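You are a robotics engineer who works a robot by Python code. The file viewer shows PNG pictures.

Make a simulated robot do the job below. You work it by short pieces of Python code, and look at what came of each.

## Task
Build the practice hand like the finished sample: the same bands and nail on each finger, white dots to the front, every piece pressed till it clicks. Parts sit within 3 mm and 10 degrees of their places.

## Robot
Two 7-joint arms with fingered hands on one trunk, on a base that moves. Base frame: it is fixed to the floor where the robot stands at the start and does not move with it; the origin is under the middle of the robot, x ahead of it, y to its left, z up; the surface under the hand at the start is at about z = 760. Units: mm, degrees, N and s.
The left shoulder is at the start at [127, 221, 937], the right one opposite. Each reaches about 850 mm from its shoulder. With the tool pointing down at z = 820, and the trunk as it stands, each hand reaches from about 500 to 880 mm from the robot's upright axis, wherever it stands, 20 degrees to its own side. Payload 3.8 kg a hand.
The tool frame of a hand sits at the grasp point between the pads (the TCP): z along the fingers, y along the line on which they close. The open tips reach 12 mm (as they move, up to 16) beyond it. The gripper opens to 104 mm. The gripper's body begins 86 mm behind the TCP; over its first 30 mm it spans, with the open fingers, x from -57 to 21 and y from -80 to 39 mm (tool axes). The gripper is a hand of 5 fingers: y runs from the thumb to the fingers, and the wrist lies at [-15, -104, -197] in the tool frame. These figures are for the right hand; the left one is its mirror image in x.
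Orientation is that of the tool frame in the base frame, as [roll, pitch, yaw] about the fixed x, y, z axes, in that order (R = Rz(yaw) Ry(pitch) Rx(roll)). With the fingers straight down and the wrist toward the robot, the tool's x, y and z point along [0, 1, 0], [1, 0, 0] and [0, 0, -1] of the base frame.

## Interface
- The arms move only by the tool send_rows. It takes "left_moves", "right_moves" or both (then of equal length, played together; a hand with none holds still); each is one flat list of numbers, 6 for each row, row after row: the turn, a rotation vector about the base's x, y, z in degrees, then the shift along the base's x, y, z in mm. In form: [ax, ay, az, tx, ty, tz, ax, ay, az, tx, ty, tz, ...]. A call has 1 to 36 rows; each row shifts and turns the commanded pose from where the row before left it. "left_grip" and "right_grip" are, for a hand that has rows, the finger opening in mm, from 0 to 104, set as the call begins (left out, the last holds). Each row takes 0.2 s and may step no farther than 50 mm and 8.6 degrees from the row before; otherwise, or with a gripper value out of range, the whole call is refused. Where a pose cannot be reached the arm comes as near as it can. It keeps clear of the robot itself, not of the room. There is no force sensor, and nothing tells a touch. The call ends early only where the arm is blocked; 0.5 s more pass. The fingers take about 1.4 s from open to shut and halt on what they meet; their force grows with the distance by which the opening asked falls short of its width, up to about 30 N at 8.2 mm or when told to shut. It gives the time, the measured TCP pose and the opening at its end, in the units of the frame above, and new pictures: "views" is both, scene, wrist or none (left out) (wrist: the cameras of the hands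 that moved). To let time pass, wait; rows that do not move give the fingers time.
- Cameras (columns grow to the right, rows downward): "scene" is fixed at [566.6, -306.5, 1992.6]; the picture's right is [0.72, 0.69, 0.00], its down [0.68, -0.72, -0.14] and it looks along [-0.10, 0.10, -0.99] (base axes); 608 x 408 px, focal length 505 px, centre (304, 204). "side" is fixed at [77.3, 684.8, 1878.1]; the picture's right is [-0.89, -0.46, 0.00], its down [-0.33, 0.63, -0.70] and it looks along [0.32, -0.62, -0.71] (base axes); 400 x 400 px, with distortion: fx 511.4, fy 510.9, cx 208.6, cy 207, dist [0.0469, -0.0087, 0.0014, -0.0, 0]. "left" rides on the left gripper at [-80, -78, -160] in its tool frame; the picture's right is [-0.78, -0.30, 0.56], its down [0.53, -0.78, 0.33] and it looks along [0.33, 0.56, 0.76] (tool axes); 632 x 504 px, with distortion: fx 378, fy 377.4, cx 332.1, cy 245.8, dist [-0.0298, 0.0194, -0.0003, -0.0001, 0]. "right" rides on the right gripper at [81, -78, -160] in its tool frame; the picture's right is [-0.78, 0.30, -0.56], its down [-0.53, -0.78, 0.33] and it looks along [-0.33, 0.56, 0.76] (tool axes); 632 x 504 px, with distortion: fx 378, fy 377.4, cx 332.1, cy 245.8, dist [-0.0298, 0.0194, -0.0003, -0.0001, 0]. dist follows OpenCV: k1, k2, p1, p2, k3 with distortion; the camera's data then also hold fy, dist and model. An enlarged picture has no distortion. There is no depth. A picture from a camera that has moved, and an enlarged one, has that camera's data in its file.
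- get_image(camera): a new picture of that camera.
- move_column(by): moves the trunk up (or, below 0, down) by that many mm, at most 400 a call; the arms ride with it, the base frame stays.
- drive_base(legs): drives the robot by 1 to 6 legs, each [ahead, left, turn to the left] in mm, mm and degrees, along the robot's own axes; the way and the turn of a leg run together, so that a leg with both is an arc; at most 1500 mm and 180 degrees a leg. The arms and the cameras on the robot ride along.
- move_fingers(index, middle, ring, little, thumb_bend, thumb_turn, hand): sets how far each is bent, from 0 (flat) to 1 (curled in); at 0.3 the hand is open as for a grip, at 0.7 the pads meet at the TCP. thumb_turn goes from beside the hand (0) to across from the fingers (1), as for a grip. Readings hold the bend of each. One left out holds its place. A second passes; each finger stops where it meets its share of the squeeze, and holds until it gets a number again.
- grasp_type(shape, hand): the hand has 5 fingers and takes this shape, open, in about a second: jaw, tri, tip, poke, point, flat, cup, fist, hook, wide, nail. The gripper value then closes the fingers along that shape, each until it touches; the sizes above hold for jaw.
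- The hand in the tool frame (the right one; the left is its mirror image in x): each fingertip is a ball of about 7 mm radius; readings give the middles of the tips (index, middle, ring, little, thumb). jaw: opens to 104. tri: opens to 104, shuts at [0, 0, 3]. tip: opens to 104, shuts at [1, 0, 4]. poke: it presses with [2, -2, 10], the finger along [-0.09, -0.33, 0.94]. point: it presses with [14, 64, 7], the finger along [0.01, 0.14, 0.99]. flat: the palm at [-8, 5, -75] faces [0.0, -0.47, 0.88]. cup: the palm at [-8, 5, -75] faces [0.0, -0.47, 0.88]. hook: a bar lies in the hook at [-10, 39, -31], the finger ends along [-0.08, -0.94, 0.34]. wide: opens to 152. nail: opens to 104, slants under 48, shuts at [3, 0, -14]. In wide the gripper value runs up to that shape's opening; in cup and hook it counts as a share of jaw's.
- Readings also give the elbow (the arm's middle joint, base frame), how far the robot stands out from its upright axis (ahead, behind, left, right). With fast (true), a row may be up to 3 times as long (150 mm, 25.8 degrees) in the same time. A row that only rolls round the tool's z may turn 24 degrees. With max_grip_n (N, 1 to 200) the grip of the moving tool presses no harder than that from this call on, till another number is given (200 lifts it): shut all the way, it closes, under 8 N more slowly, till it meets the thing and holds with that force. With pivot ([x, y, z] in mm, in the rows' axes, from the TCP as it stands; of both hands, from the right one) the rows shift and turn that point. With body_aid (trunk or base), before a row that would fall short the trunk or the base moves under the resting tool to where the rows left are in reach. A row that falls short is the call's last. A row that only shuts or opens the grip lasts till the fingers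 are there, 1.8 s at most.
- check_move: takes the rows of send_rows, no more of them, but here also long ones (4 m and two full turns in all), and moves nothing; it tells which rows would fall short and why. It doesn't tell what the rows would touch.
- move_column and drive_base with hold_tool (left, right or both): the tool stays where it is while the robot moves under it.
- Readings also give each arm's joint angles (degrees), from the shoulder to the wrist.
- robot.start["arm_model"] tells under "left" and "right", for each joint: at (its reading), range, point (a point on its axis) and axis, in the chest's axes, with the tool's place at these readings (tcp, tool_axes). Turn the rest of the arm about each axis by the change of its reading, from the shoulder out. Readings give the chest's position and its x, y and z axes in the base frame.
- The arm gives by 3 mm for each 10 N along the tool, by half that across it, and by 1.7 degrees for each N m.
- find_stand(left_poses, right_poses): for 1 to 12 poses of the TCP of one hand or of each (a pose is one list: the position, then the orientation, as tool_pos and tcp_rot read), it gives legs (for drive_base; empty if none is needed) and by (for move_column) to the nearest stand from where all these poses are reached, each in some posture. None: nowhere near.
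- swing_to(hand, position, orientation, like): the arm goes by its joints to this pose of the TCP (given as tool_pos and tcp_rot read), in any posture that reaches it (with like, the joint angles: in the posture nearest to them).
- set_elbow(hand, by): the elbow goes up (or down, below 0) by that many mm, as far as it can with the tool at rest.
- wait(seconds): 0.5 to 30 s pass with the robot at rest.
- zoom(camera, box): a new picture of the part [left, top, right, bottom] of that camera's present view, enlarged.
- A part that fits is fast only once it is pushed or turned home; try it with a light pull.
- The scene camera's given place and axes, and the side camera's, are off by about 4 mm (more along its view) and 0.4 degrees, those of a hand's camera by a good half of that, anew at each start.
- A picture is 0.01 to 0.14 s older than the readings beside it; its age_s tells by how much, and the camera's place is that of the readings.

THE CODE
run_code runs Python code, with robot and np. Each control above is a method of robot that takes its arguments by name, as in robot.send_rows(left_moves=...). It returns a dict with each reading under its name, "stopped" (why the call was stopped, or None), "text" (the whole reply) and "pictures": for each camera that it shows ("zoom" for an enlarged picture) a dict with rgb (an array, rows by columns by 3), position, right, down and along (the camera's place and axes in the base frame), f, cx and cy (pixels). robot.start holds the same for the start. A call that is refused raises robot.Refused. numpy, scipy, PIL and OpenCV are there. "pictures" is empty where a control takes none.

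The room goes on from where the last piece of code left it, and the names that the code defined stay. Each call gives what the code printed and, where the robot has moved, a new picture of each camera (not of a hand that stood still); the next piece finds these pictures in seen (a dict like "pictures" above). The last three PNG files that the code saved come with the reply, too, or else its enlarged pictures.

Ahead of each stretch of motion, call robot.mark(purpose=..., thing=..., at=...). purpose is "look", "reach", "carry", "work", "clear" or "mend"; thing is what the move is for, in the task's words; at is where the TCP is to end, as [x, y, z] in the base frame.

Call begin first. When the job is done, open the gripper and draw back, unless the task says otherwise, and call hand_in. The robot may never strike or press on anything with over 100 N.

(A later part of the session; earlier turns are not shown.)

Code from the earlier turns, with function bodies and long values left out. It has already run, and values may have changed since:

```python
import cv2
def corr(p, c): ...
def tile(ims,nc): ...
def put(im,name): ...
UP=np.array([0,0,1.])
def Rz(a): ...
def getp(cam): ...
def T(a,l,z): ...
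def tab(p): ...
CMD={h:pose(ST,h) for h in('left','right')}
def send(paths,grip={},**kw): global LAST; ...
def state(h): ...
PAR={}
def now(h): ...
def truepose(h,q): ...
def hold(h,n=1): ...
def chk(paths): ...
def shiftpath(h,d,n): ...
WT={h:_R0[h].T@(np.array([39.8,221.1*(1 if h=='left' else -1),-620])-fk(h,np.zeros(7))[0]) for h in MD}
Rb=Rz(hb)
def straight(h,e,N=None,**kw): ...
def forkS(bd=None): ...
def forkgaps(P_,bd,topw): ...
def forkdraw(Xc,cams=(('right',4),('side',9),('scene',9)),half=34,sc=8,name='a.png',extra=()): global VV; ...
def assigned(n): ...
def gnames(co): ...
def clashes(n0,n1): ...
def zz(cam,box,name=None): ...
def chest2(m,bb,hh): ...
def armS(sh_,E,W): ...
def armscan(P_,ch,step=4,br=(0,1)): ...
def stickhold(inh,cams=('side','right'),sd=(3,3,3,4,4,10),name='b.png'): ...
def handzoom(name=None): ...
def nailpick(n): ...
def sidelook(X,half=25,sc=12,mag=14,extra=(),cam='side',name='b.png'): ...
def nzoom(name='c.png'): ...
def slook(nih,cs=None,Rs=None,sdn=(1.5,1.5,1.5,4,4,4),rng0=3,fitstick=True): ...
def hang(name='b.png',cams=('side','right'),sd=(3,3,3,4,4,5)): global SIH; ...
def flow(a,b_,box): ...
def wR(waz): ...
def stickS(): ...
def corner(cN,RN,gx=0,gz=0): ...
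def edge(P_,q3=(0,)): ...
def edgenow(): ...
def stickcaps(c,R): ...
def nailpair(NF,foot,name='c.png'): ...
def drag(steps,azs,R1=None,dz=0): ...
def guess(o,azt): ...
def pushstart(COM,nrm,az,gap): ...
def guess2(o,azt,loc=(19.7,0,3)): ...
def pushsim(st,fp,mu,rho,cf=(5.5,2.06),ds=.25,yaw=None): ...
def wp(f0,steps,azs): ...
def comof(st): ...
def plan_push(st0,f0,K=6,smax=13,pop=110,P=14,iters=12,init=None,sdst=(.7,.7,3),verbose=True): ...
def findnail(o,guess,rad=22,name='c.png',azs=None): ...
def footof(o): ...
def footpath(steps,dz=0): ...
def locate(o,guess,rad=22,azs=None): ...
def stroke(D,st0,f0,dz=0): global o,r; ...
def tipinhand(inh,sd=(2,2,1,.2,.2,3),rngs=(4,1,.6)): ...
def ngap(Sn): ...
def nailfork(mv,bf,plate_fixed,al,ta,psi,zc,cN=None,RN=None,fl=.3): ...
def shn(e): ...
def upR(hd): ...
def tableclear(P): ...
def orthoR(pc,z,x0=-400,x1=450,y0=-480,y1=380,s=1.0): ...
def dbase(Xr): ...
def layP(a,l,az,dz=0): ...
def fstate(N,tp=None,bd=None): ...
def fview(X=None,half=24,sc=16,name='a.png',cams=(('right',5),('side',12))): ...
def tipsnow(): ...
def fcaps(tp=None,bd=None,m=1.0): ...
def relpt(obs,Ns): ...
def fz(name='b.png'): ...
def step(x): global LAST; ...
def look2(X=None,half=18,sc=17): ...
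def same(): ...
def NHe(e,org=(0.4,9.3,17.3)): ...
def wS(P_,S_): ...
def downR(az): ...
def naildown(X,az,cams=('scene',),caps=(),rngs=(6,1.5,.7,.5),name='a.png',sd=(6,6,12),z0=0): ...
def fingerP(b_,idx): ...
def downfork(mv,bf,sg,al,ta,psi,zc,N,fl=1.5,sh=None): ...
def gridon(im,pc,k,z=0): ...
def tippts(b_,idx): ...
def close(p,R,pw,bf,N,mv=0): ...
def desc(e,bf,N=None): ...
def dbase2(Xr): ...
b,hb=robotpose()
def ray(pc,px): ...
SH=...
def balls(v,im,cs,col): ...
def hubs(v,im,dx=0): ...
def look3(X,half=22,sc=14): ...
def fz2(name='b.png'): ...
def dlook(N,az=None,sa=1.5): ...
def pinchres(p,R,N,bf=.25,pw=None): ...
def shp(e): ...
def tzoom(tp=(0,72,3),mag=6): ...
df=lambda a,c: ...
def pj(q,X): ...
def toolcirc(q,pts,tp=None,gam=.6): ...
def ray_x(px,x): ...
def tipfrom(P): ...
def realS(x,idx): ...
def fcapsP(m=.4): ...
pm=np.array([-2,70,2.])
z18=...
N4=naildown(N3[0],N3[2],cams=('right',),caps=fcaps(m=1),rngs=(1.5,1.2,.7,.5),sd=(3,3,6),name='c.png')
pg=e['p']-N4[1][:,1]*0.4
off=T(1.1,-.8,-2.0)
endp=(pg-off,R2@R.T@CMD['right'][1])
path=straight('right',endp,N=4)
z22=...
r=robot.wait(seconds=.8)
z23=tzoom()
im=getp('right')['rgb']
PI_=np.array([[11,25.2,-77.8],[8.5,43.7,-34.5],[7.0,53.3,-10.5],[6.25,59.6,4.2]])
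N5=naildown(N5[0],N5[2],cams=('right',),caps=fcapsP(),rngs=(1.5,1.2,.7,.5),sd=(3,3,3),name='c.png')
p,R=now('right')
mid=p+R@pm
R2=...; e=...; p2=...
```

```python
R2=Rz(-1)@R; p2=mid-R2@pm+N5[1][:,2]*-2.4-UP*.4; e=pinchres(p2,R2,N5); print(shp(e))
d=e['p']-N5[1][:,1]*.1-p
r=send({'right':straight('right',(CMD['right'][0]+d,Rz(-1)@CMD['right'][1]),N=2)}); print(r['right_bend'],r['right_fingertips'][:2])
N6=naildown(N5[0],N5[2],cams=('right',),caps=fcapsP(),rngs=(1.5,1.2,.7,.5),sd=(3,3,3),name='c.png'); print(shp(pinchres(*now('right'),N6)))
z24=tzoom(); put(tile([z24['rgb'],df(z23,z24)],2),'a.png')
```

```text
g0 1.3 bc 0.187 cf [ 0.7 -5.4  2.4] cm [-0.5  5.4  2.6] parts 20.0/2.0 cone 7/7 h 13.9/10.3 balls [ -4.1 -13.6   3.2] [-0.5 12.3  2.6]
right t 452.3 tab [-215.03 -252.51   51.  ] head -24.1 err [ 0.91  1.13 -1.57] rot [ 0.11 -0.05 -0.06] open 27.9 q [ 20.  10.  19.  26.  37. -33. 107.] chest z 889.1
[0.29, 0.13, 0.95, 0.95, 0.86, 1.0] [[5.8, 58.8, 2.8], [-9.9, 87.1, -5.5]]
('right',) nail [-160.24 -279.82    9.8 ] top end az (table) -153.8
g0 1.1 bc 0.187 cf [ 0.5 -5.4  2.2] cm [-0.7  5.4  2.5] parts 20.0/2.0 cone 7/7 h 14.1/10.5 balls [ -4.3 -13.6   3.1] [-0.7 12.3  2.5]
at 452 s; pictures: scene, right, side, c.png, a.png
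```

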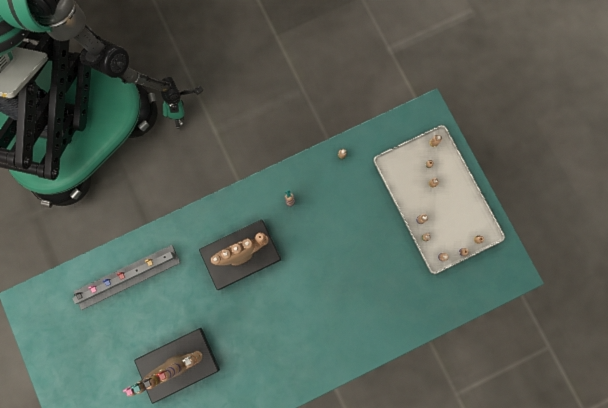

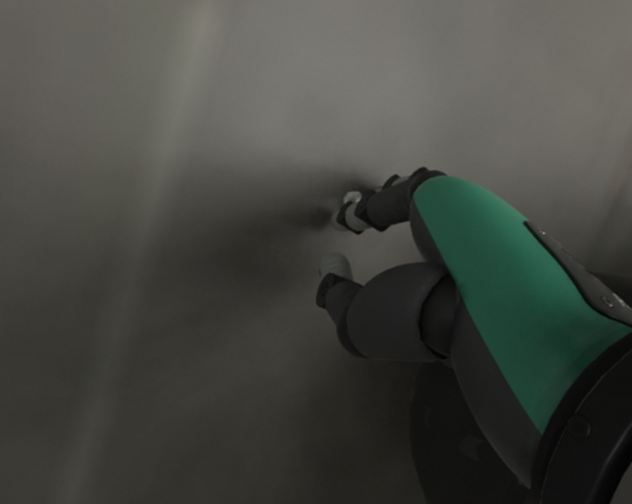

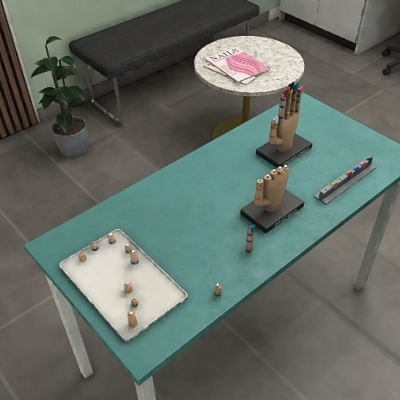

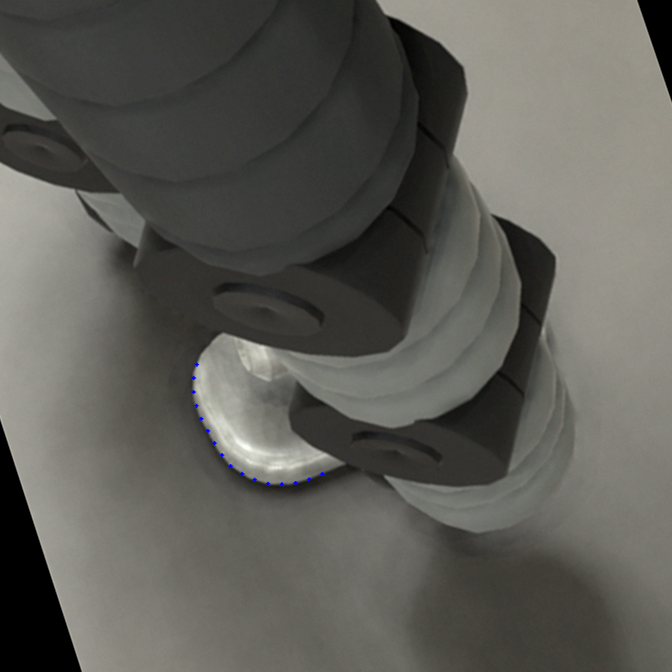

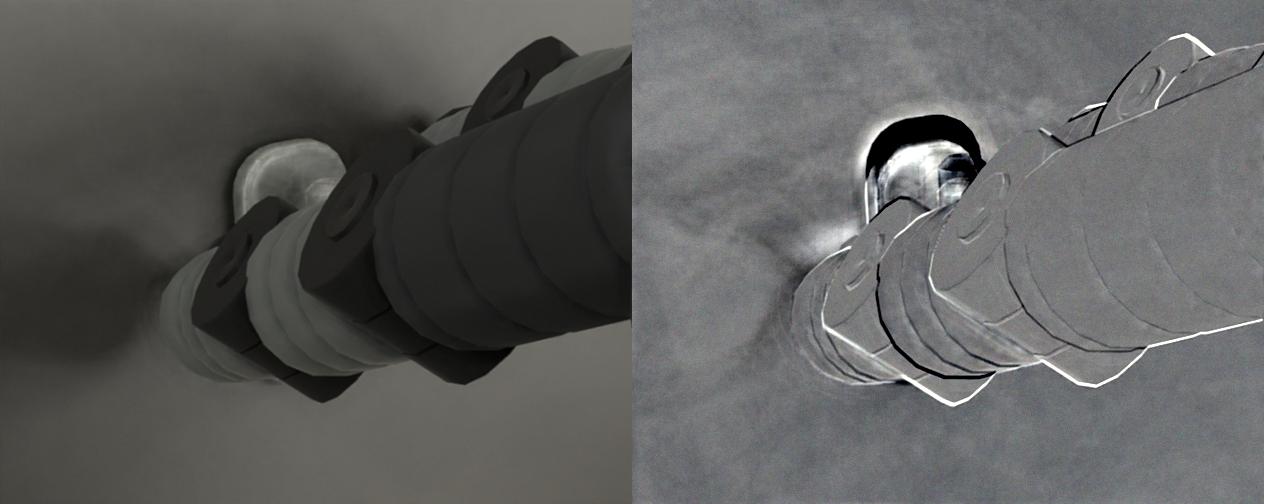

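```python
r=robot.move_fingers(index=.297,hand='right'); LAST=r; print(r['clock'],r['right_bend'],r['right_fingertips'][:2])
z25=tzoom()
r=robot.wait(seconds=.6); LAST=r; print(r['clock'],r['right_bend'],r['right_fingertips'][:2])
z26=tzoom(); put(tile([z26['rgb'],df(z24,z25),df(z25,z26)],3),'a.png')
put(toolcirc(z26,[(PI_[3],6.8,'red'),(PI_[2]+[7.3,0,0],1,'red'),(PI_[1]+[8,0,0],1,'red')]+[(s[:3],.3,'yellow') for s in tipfrom(PI_) if s[4]==20 and abs(s[0]-6.3)>3]),'b.png')
```

```text
453.5 [0.3, 0.13, 0.95, 0.95, 0.86, 1.0] [[5.9, 60.1, 1.5], [-11.0, 87.1, -5.1]]
454.1 [0.3, 0.13, 0.95, 0.95, 0.86, 1.0] [[5.9, 60.1, 1.5], [-10.5, 86.7, -4.8]]
at 454 s; pictures: scene, side, a.png, b.png
```

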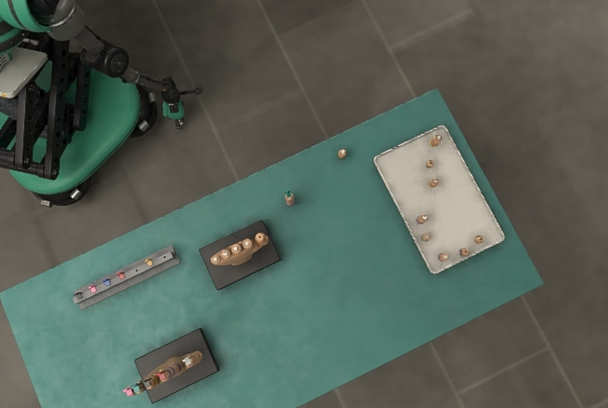

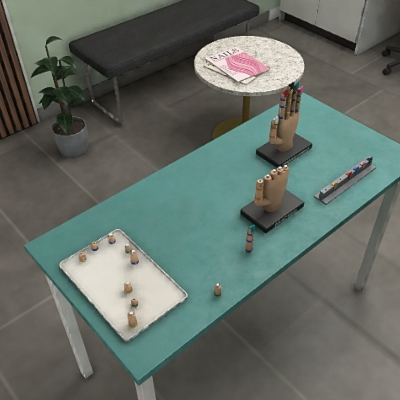

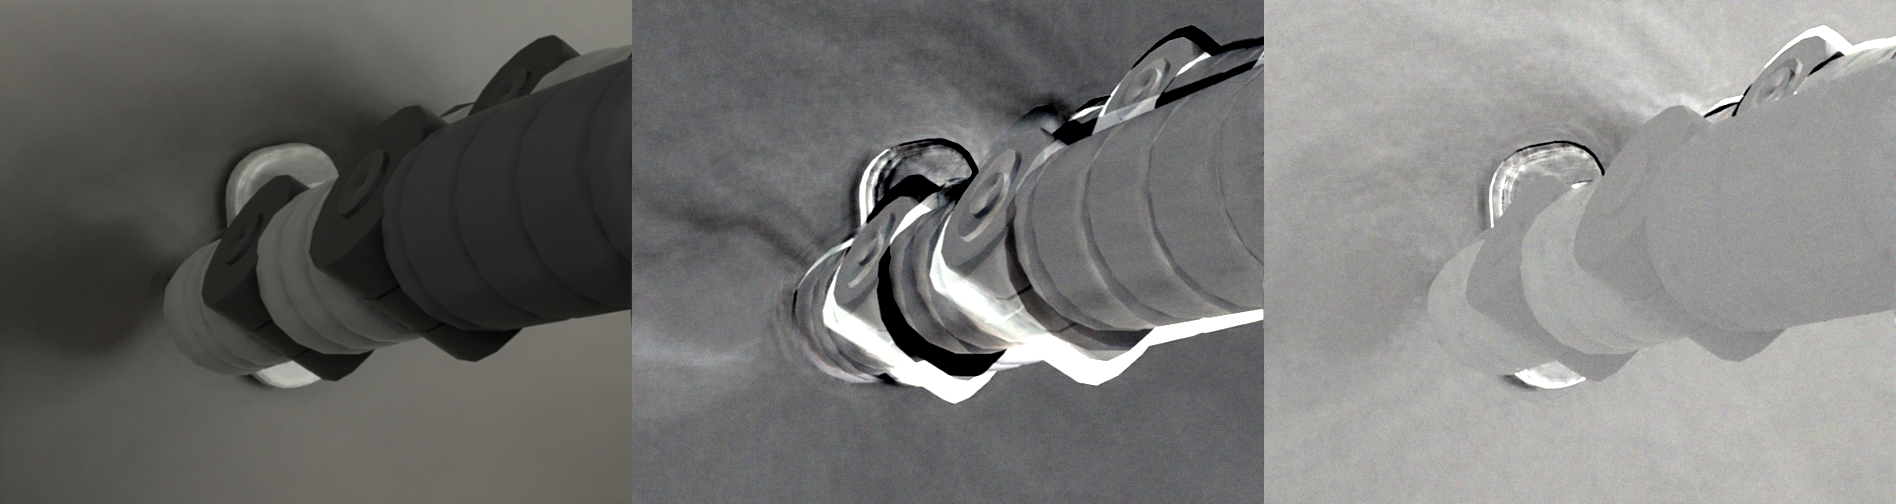

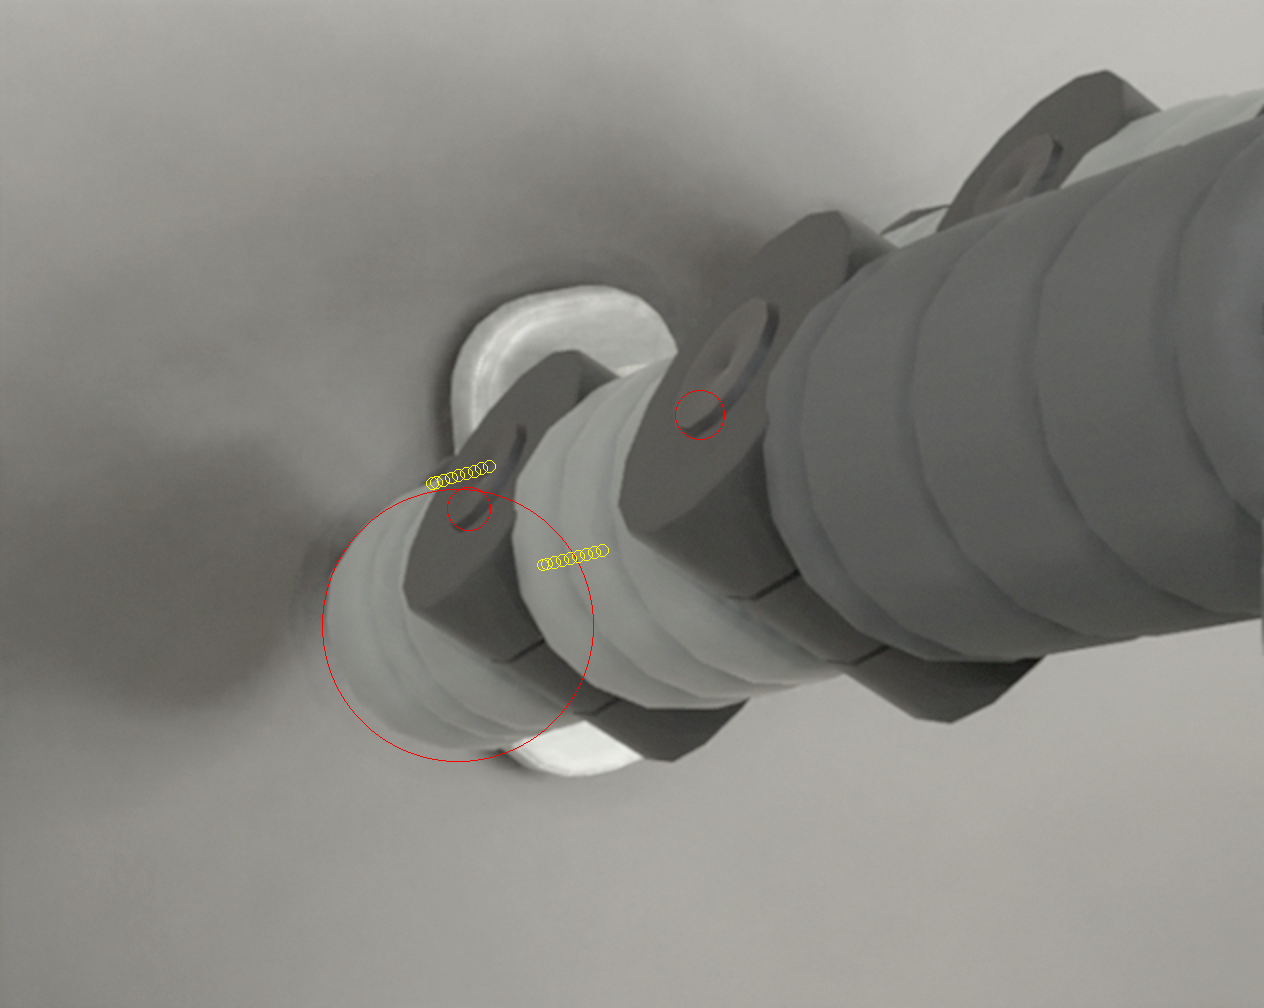

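```python
r=send({'right':shiftpath('right',UP*1.6,1)}); print(r['right_bend'],r['right_fingertips'][:2])
r=robot.move_fingers(middle=.15,hand='right'); LAST=r; print(r['clock'],r['right_bend'],r['right_fingertips'][:2]); state('right')
z27=tzoom()
pc=corr(z27,PAR['right']); pt,Rt=truepose('right',z27)
for nm,px,xs in(('PIP cap',(728,366),(16.5,)),('DIP cap',(490,476),(14.0,14.3)),('ball',(463,612),(6.0,6.4))):
    print(nm,[ray_x(px,x).round(1) for x in xs])
put(tile([z27['rgb'],df(z26,z27),df(z24,z27)],3),'a.png')
```

```text
right t 454.7 tab [-214.93 -254.18   52.  ] head -24.1 err [ 1.   -0.54 -2.17] rot [ 0.11 -0.05 -0.06] open 28.4 q [ 18.  10.  19.  28.  36. -34. 108.] chest z 889.0
[0.3, 0.13, 0.95, 0.95, 0.86, 1.0] [[5.9, 60.1, 1.5], [-11.0, 88.2, -4.8]]
455.6 [0.3, 0.15, 0.95, 0.95, 0.86, 1.0] [[5.9, 60.1, 1.5], [-11.1, 84.6, -3.9]]
right t 455.6 tab [-214.83 -254.15   51.9 ] head -24.1 err [ 1.1  -0.5  -2.27] rot [ 0.11 -0.05 -0.06] open 28.4 q [ 18.  10.  19.  28.  36. -34. 108.] chest z 889.0
PIP cap [array([ 16.5,  46. , -35.4])]
DIP cap [array([ 14. ,  55.5, -10.7]), array([ 14.3,  54.9, -11.4])]
ball [array([ 6. , 61. ,  4.8]), array([ 6.4, 60.2,  3.9])]
at 456 s; pictures: scene, side, a.png
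```

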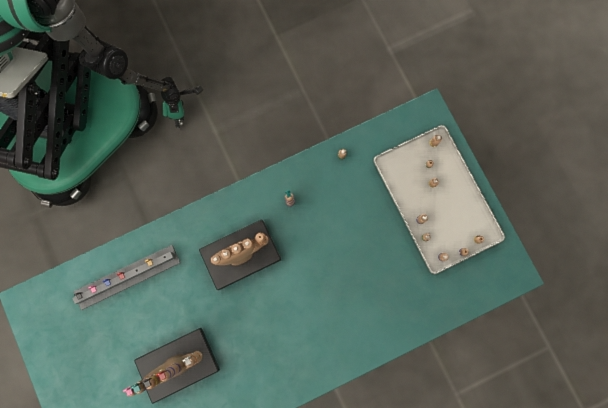

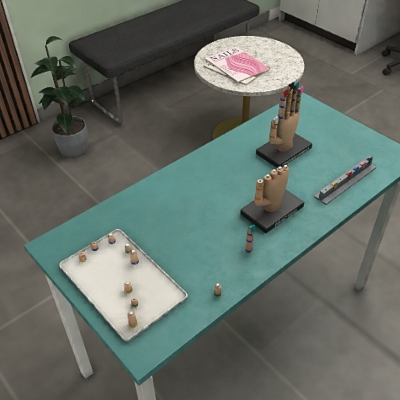

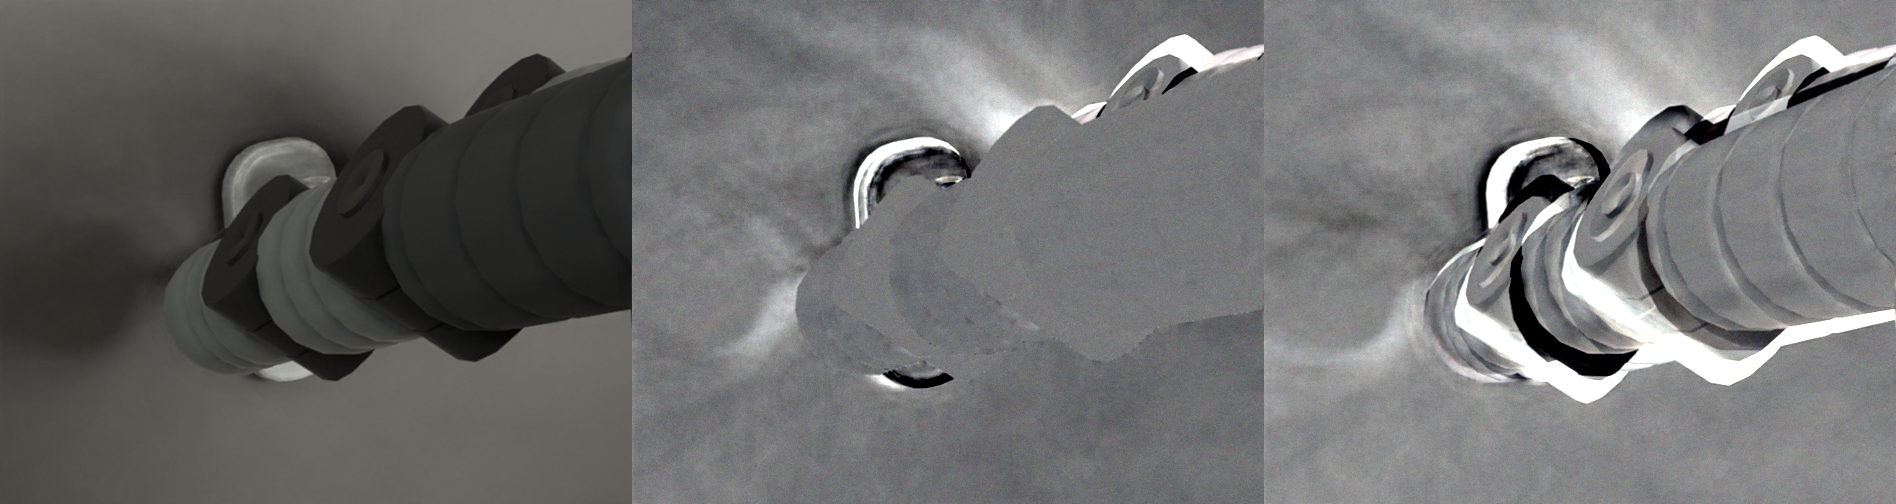

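```python
PI_=np.array([[11,25.2,-77.8],[8.5,46.0,-35.4],[7.0,55.4,-11.3],[6.3,60.3,4.1]])
N7=naildown(N6[0],N6[2],cams=('right',),caps=fcapsP(),rngs=(1.5,1.2,.7,.5),sd=(3,3,3),name='c.png')
p,R=now('right'); print(tab(p)); e=pinchres(p,R,N7); print(shp(e))
S=realS(0,1); S=S[(S[:,4]==20)&(S[:,0]<3.2)]; Sn=(S[:,:3]@R.T+e['p']-N7[0])@N7[1]; print(Sn.round(1))
put(toolcirc(z27,[(PI_[3],6.8,'red'),(PI_[2]+[7.3,0,0],1,'red'),(PI_[1]+[8,0,0],1,'red')]+[(s[:3],.3,'yellow') for s in tipfrom(PI_) if s[4]==20 and abs(s[0]-6.3)>3]+[(R.T@(N7[0]+N7[1]@[x,-5.4,z]-p),.3,'lime') for x in(-4.1,0,6.85) for z in(0,3.85)]),'b.png')
```

```text
('right',) nail [-161.09 -281.27    9.8 ] top end az (table) -151.9
[-215.26 -255.16   52.77]
g0 0.6 bc 0.185 cf [-3.6 -5.4  0.8] cm [-2.3  5.4  2.7] parts 20.0/2.0 cone 12/12 h 15.5/12.1 balls [ -5.7 -13.4   2.1] [-2.3 12.3  2.7]
[[-7.4 -5.9 -0.6]
 [-6.4 -6.  -0.2]
 [-5.5 -6.   0.1]
 [-4.6 -6.1  0.5]
 [-3.6 -6.1  0.8]
 [-2.7 -6.1  1.1]
 [-1.8 -6.2  1.5]
 [-0.8 -6.2  1.8]
 [-0.3 -6.3  2. ]]
at 456 s; pictures: c.png, b.png
```

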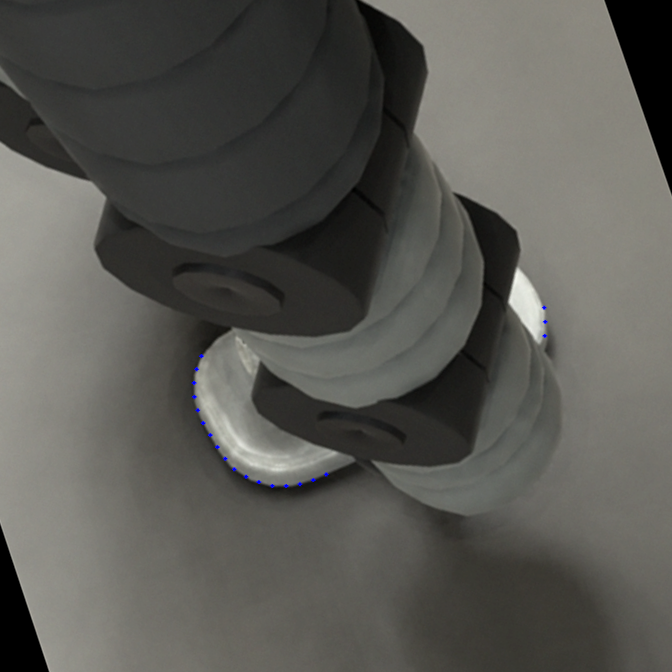

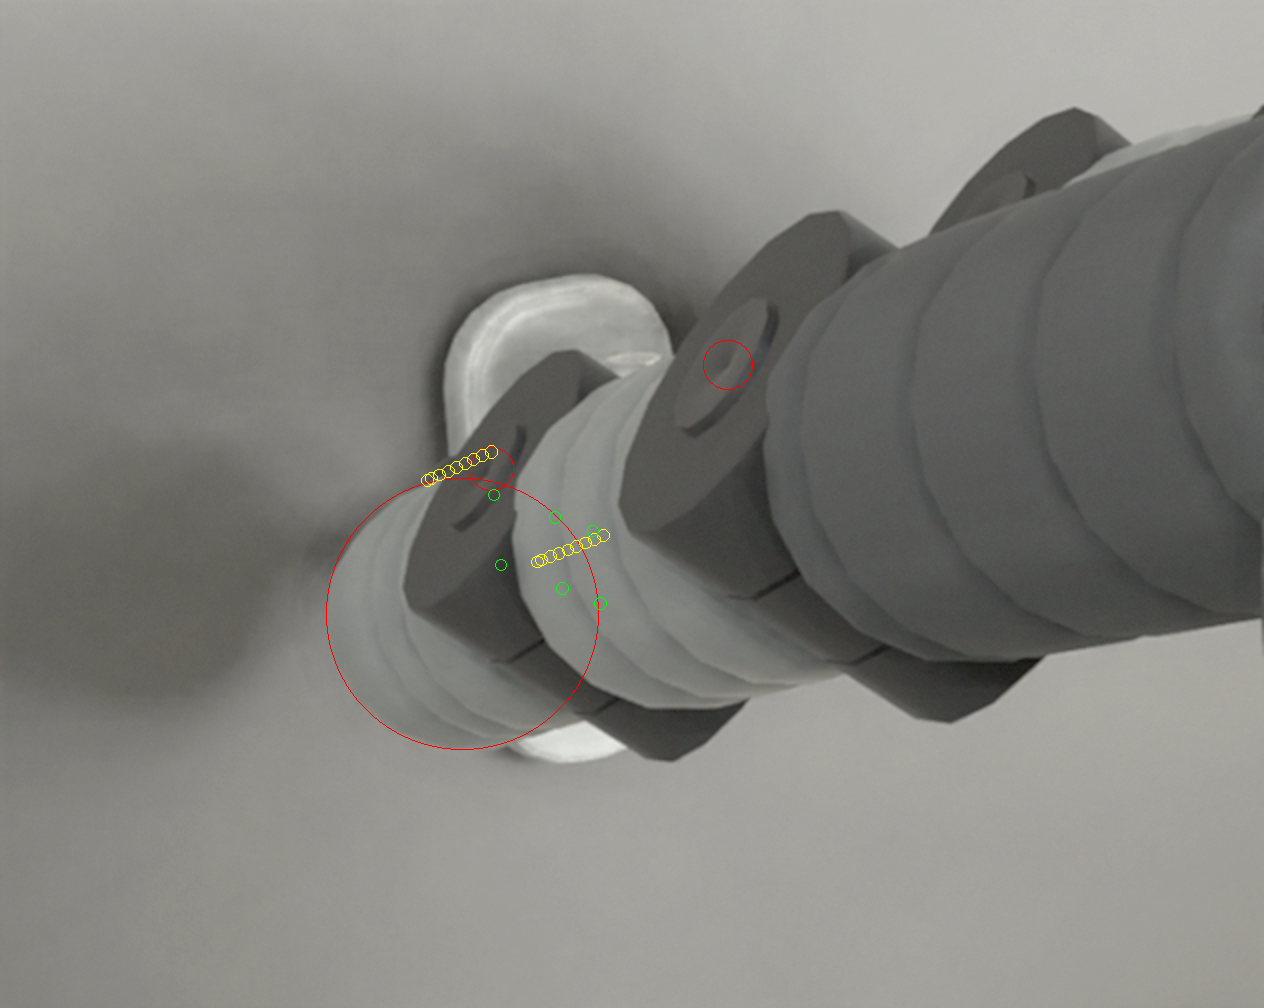

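```python
r=robot.move_fingers(middle=.193,hand='right'); LAST=r; print(r['clock'],r['right_bend'],r['right_fingertips'][:2])
z28=tzoom()
put(tile([z28['rgb'],df(z27,z28)],2),'a.png')
```

```text
456.9 [0.3, 0.19, 0.95, 0.95, 0.86, 1.0] [[5.2, 58.9, 3.3], [-11.2, 77.0, -0.8]]
at 457 s; pictures: scene, side, a.png
```

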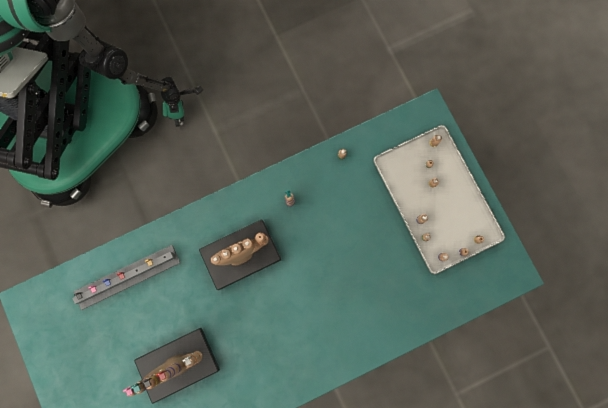

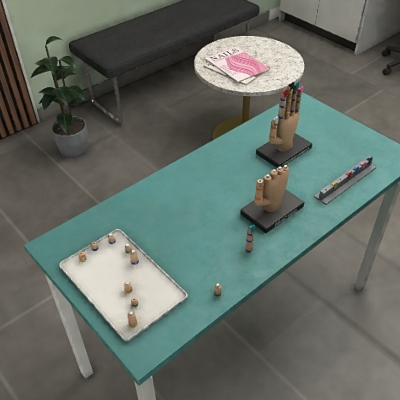

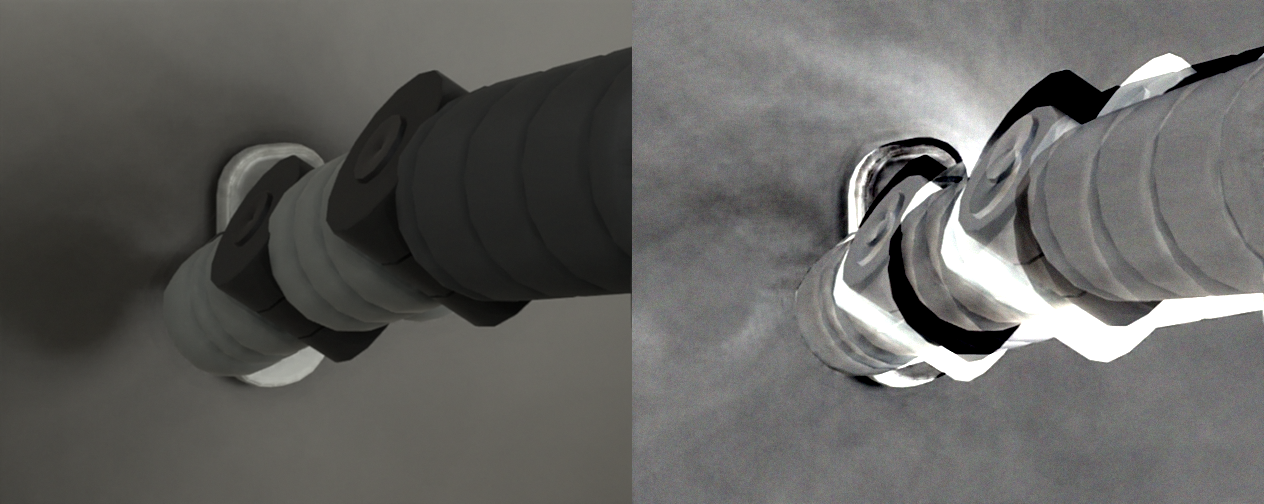

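```python
r=robot.wait(seconds=.6); LAST=r; print(r['clock'],r['right_bend'],r['right_fingertips'][:2])
z29=tzoom()
r=robot.wait(seconds=.6); LAST=r; print(r['clock'],r['right_bend'],r['right_fingertips'][:2])
z30=tzoom()
put(tile([z29['rgb'],df(z28,z29),z30['rgb'],df(z29,z30)],2),'a.png')
```

```text
458.1 [0.31, 0.19, 0.95, 0.95, 0.86, 1.0] [[5.2, 59.3, 2.4], [-10.4, 77.7, -1.0]]
458.8 [0.32, 0.19, 0.95, 0.95, 0.86, 1.0] [[6.1, 54.7, 4.5], [-10.4, 77.7, -1.0]]
at 459 s; pictures: scene, right, side, a.png
```

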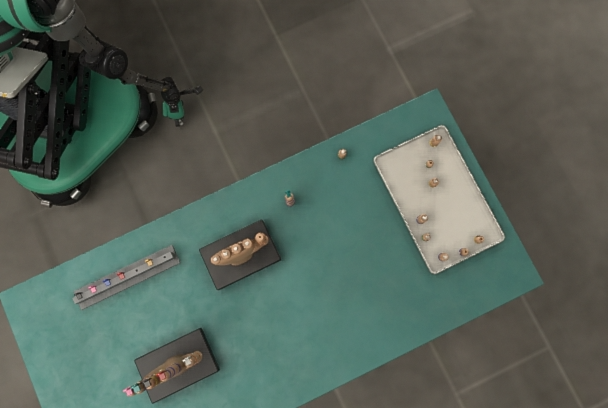

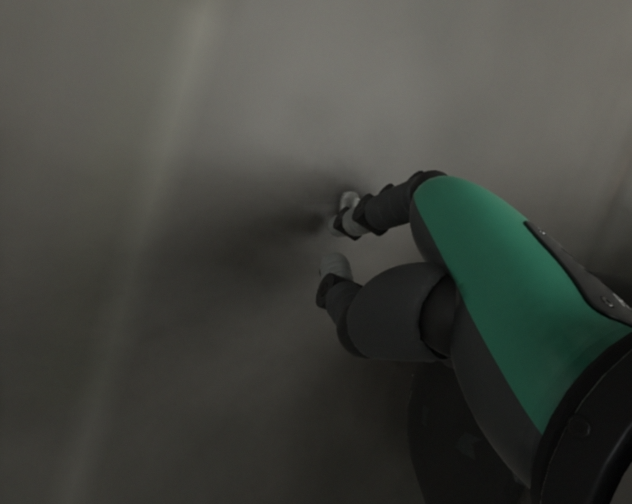

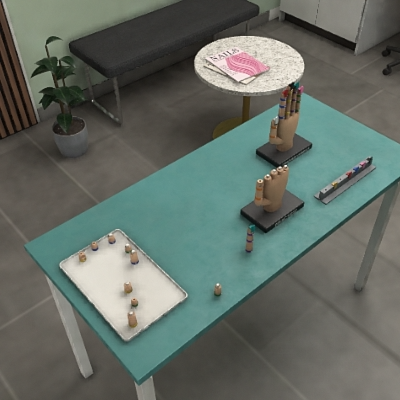

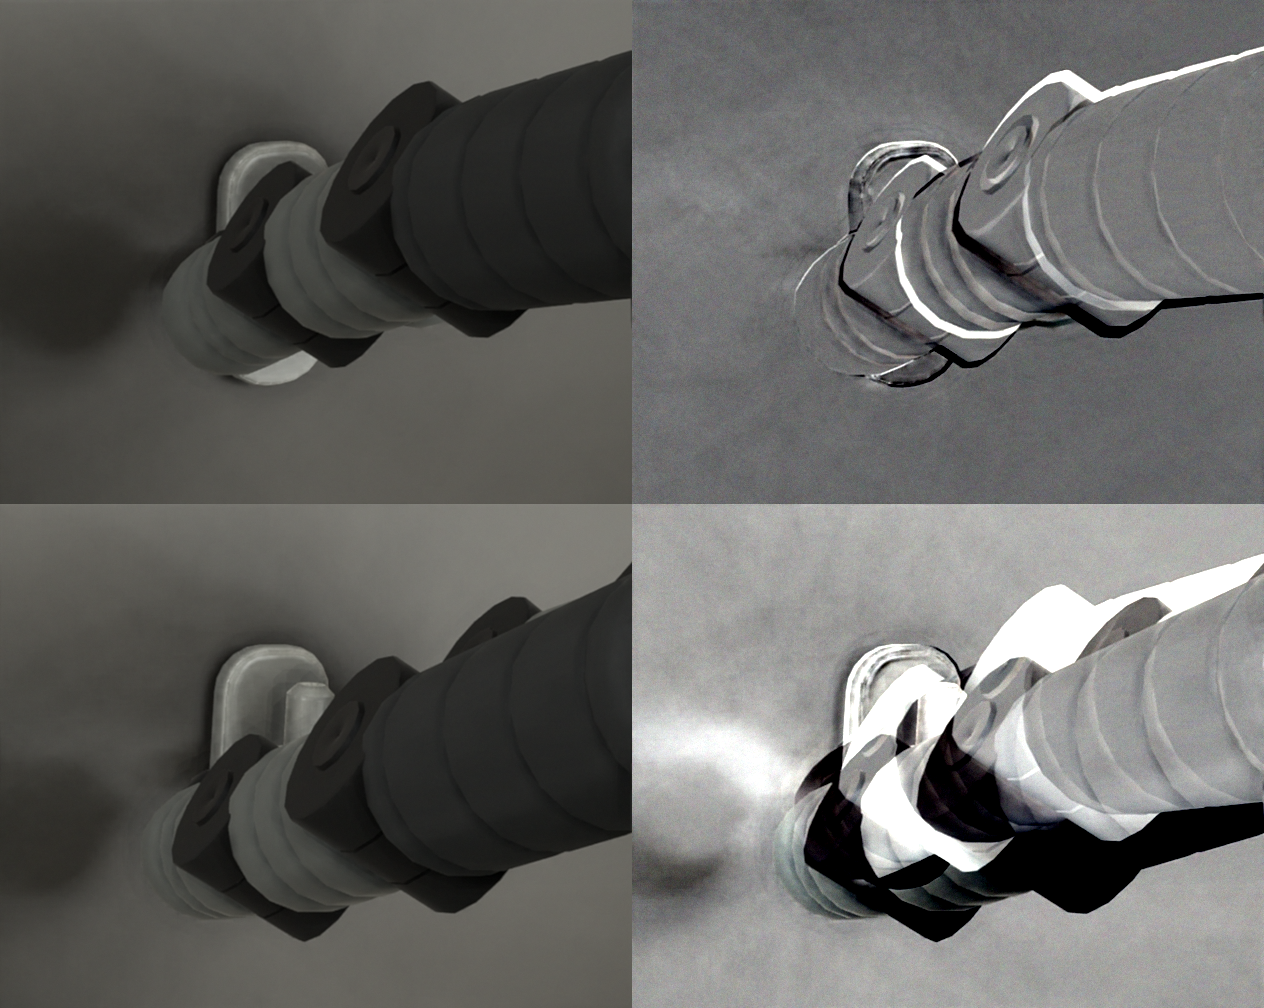

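```python
r=robot.move_fingers(index=.27,middle=.145,hand='right'); LAST=r; print(r['clock'],r['right_bend'],r['right_fingertips'][:2])
z31=tzoom()
r=send({'right':hold('right',3)},max_grip_n=6); print(r['clock'],r['right_bend'],r['right_fingertips'][:2])
z32=tzoom()
put(tile([z31['rgb'],z32['rgb'],df(z31,z32)],3),'a.png')
```

```text
459.6 [0.28, 0.14, 0.95, 0.95, 0.86, 1.0] [[6.2, 60.6, 2.2], [-10.4, 85.8, -4.0]]
right t 460.3 tab [-214.74 -254.11   52.  ] head -24.1 err [ 1.19 -0.47 -2.17] rot [ 0.11 -0.05 -0.06] open 29.9 q [ 18.  10.  19.  28.  36. -34. 108.] chest z 889.0
460.3 [0.28, 0.14, 0.95, 0.95, 0.86, 1.0] [[6.2, 60.6, 2.2], [-10.4, 85.8, -4.0]]
at 460 s; pictures: scene, right, side, a.png
```

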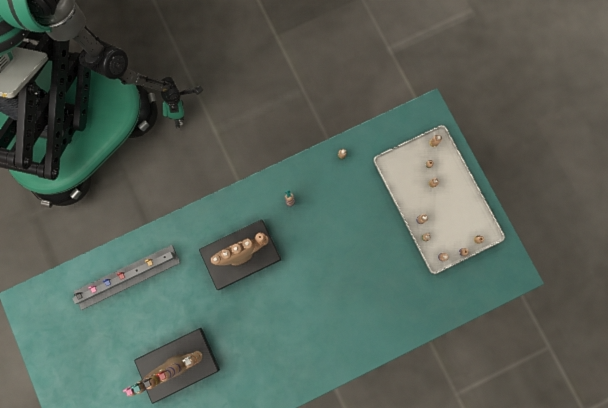

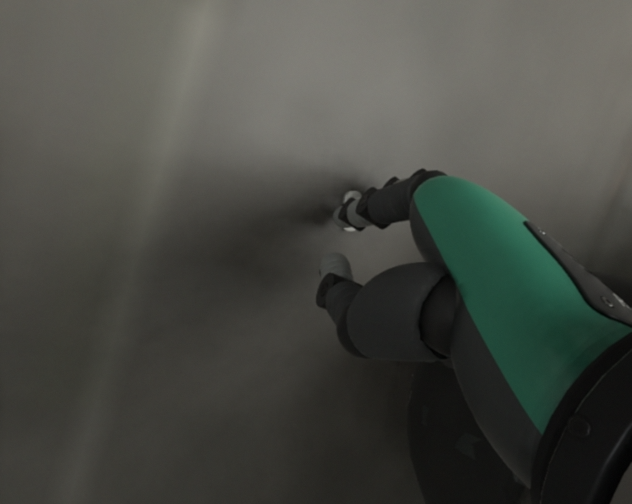

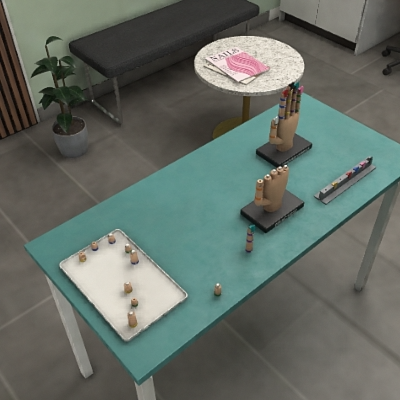

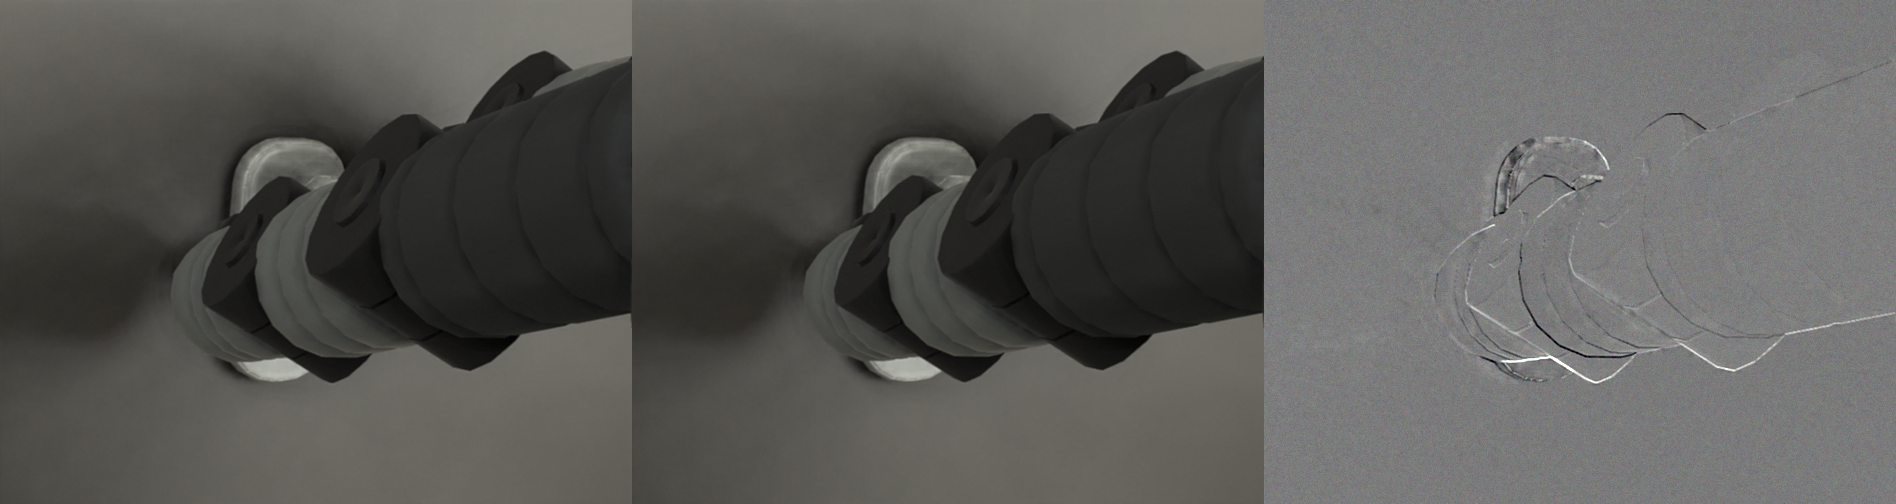

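```python
PI_=np.array([[11,25.2,-77.8],[8.7,44.9,-35.1],[7.3,55.0,-11.3],[6.6,61.7,3.3]])
N8=naildown(N7[0],N7[2],cams=('right',),caps=fcapsP(0),rngs=(2,1.5,1.2,.7,.5),sd=(3,3,8),name='c.png')
p,R=now('right'); mid=p+R@pm; print(tab(p),shp(pinchres(p,R,N8)))
for dpsi in (0,-2,-4):
  for dz in (1,1.6):
    R2=Rz(dpsi)@R; p2=mid-R2@pm+N8[1][:,2]*dz-UP*.4; e=pinchres(p2,R2,N8); print(dpsi,dz,shp(e),tab(e['p']-p))
```

```text
('right',) nail [-160.92 -281.54    9.8 ] top end az (table) -163.2
[-215.27 -255.14   52.87] g0 -0.4 bc 0.175 cf [-0.9 -5.4  1.3] cm [-2.1  5.4  0. ] parts 20.0/2.0 cone 9/6 h 15.4/11.9 balls [ -5.6 -13.4   3.5] [-2.1 12.3 -1. ]
0 1 g0 -0.4 bc 0.174 cf [-0.5 -5.4  2.3] cm [-1.7  5.4  0. ] parts 20.0/2.0 cone 13/12 h 15.0/11.5 balls [ -5.2 -13.4   4.5] [-1.7 12.4 -0.2] [-1.08  0.11 -0.4 ]
0 1.6 g0 -0.4 bc 0.174 cf [-0.5 -5.4  2.9] cm [-1.7  5.4  0.4] parts 20.0/2.0 cone 14/14 h 15.0/11.5 balls [ -5.2 -13.4   5.1] [-1.7 12.4  0.4] [-1.65 -0.06 -0.4 ]
-2 1 g0 -0.5 bc 0.175 cf [-0.5 -5.4  2.1] cm [-1.7  5.4  0.4] parts 20.0/2.0 cone 11/11 h 15.0/11.5 balls [ -5.2 -13.5   4. ] [-1.7 12.4  0.4] [-0.15  1.94 -0.4 ]
-2 1.6 g0 -0.5 bc 0.175 cf [-0.5 -5.4  2.7] cm [-1.7  5.4  1. ] parts 20.0/2.0 cone 11/11 h 15.0/11.5 balls [ -5.2 -13.5   4.6] [-1.7 12.4  1. ] [-0.73  1.77 -0.4 ]
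-4 1 g0 -0.5 bc 0.176 cf [-0.5 -5.4  1.9] cm [-1.7  5.4  1.1] parts 20.0/2.0 cone 8/8 h 15.0/11.5 balls [ -5.2 -13.5   3.6] [-1.7 12.3  1.1] [ 0.83  3.74 -0.4 ]
-4 1.6 g0 -0.5 bc 0.176 cf [-0.5 -5.4  2.5] cm [-1.7  5.4  1.7] parts 20.0/2.0 cone 8/8 h 15.0/11.5 balls [ -5.2 -13.5   4.2] [-1.7 12.3  1.7] [ 0.26  3.57 -0.4 ]
at 460 s; pictures: c.png
```

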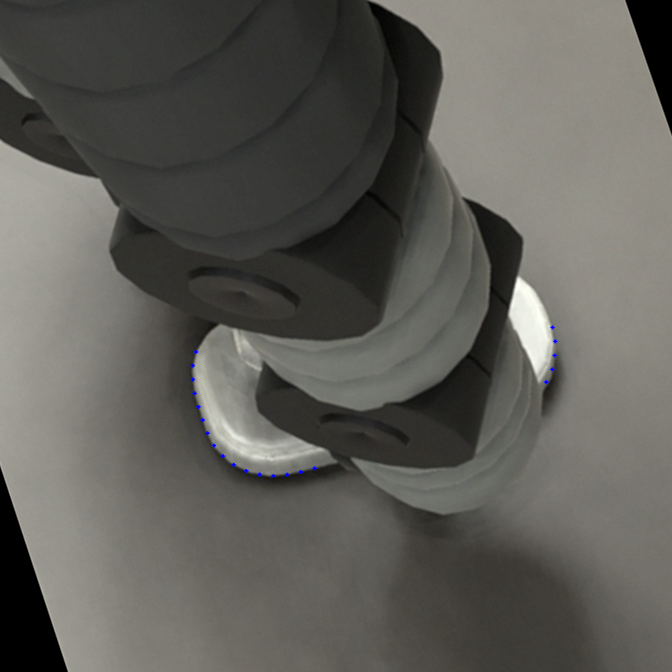

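```python
R2=Rz(-7)@R; p2=mid-R2@pm+N8[1][:,2]*2.0-UP*.3; e=pinchres(p2,R2,N8); print(shp(e))
d=e['p']-N8[1][:,1]*.2-p; endp=(CMD['right'][0]+d,Rz(-7)@CMD['right'][1])
S_=forkS([.28,.145]); Xr=np.c_[(S_[:,:3]@R2.T+e['p']-b)@Rb,S_[:,3]]
print('D',np.linalg.norm(endp[0]+endp[1]@WT['right']-SH),np.linalg.norm(CMD['right'][0]+CMD['right'][1]@WT['right']-SH),'base',dbase2(Xr).min())
path=straight('right',endp,N=3); path=[(q_[0]-N8[1][:,1]*k,q_[1]) for q_,k in zip(path,(.8,.8,0))]
if chk({'right':path}):
    r=send({'right':path}); print(r['right_bend'],r['right_fingertips'][:2])
    N9=naildown(N8[0],N8[2],cams=('right',),caps=fcapsP(0),rngs=(2,1.5,1.2,.7,.5),sd=(3,3,5),name='c.png'); print(shp(pinchres(*now('right'),N9)))
    z33=tzoom(); put(tile([z33['rgb'],df(z32,z33)],2),'a.png')
```

```text
g0 -0.6 bc 0.176 cf [-0.6 -5.4  2.7] cm [-1.8  5.4  2.8] parts 20.0/2.0 cone 6/6 h 15.1/11.6 balls [ -5.3 -13.6   4. ] [-1.8 12.3  2.8]
D 616.6979236868759 615.3785312060241 base 23.28936363026757
right t 461.5 tab [-213.31 -249.4    51.6 ] head -31.0 err [ 1.21 -2.05 -2.27] rot [ 0.1  -0.06  0.04] open 29.9 q [ 19.  10.  21.  26.  38. -34. 111.] chest z 889.0
[0.28, 0.14, 0.95, 0.95, 0.86, 1.0] [[6.2, 60.6, 2.2], [-10.4, 85.8, -4.0]]
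('right',) nail [-161.34 -279.99    9.8 ] top end az (table) -164.6
g0 -0.4 bc 0.176 cf [-0.5 -5.4  2.9] cm [-1.7  5.4  2.5] parts 20.0/2.0 cone 7/7 h 15.0/11.5 balls [ -5.2 -13.6   4.4] [-1.7 12.3  2.5]
at 461 s; pictures: scene, right, side, c.png, a.png
```

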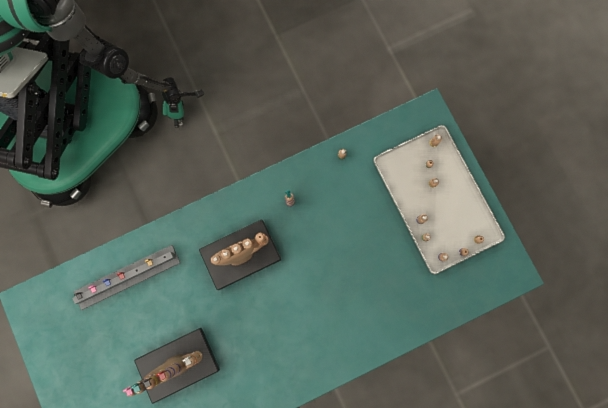

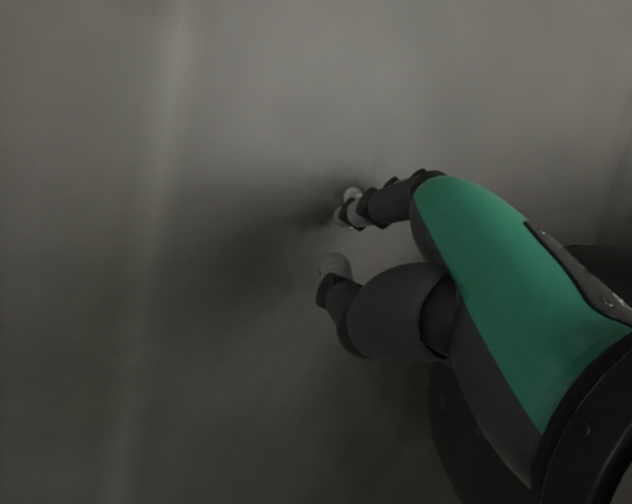

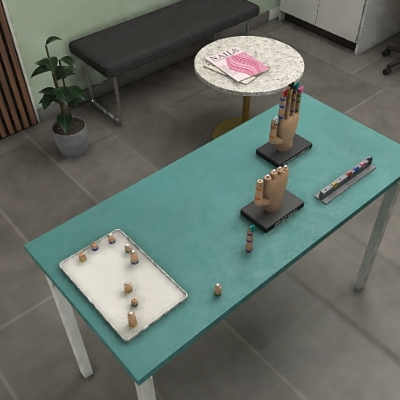

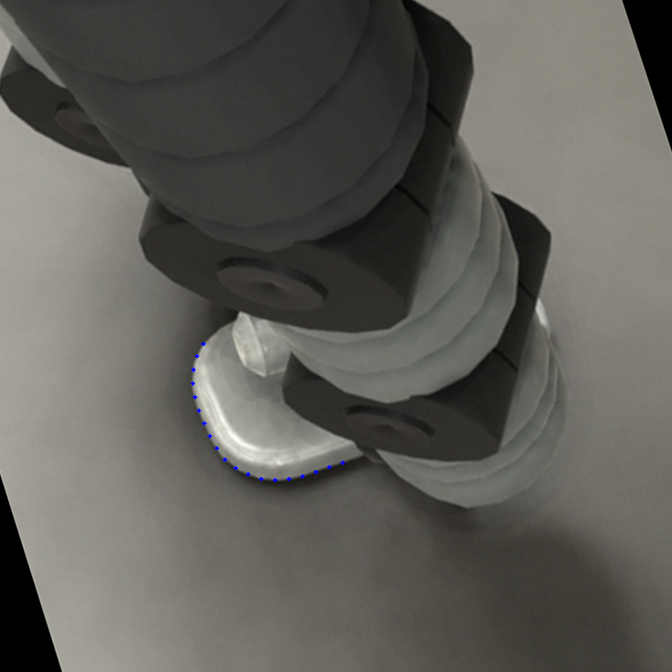

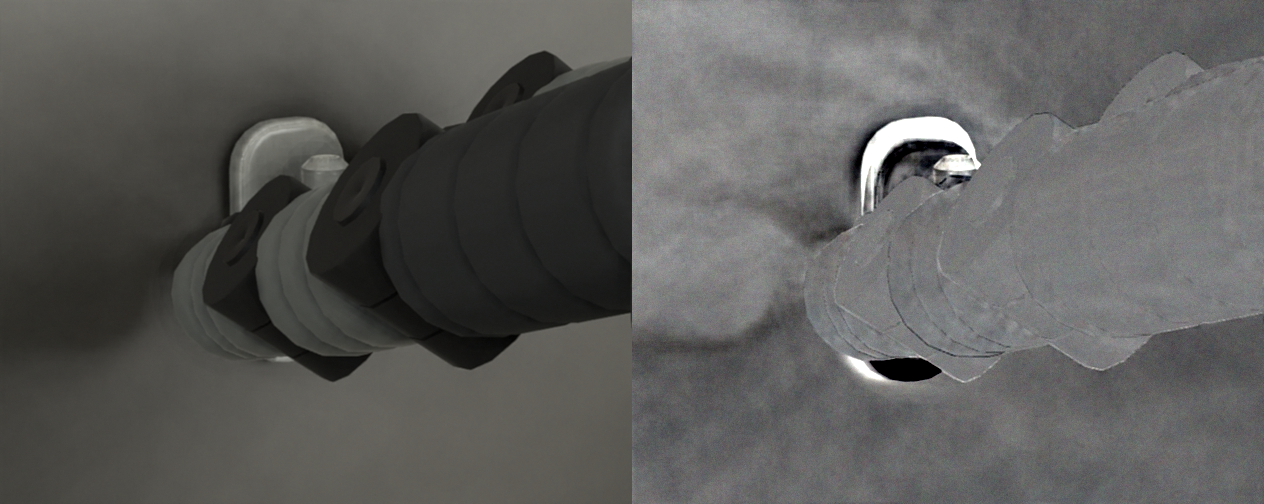

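```python
r=robot.move_fingers(middle=.198,hand='right'); LAST=r; print(r['clock'],r['right_bend'],r['right_fingertips'][:2])
zs=[tzoom()]
for _ in range(2):
    r=robot.wait(seconds=.8); LAST=r; print(r['clock'],r['right_bend'],r['right_fingertips'][:2]); zs.append(tzoom())
put(tile([z['rgb'] for z in zs]+[df(a,c) for a,c in zip([z33]+zs[:-1],zs)],3),'a.png')
```

```text
462.7 [0.29, 0.2, 0.95, 0.95, 0.86, 1.0] [[7.2, 60.3, 2.1], [-11.1, 75.8, -0.3]]
464.6 [0.29, 0.19, 0.95, 0.95, 0.86, 1.0] [[6.0, 59.3, 1.9], [-11.2, 77.5, 1.2]]
466.6 [0.28, 0.18, 0.95, 0.95, 0.86, 1.0] [[8.0, 63.3, 1.3], [-10.0, 78.7, -0.8]]
at 468 s; pictures: scene, side, a.png
```

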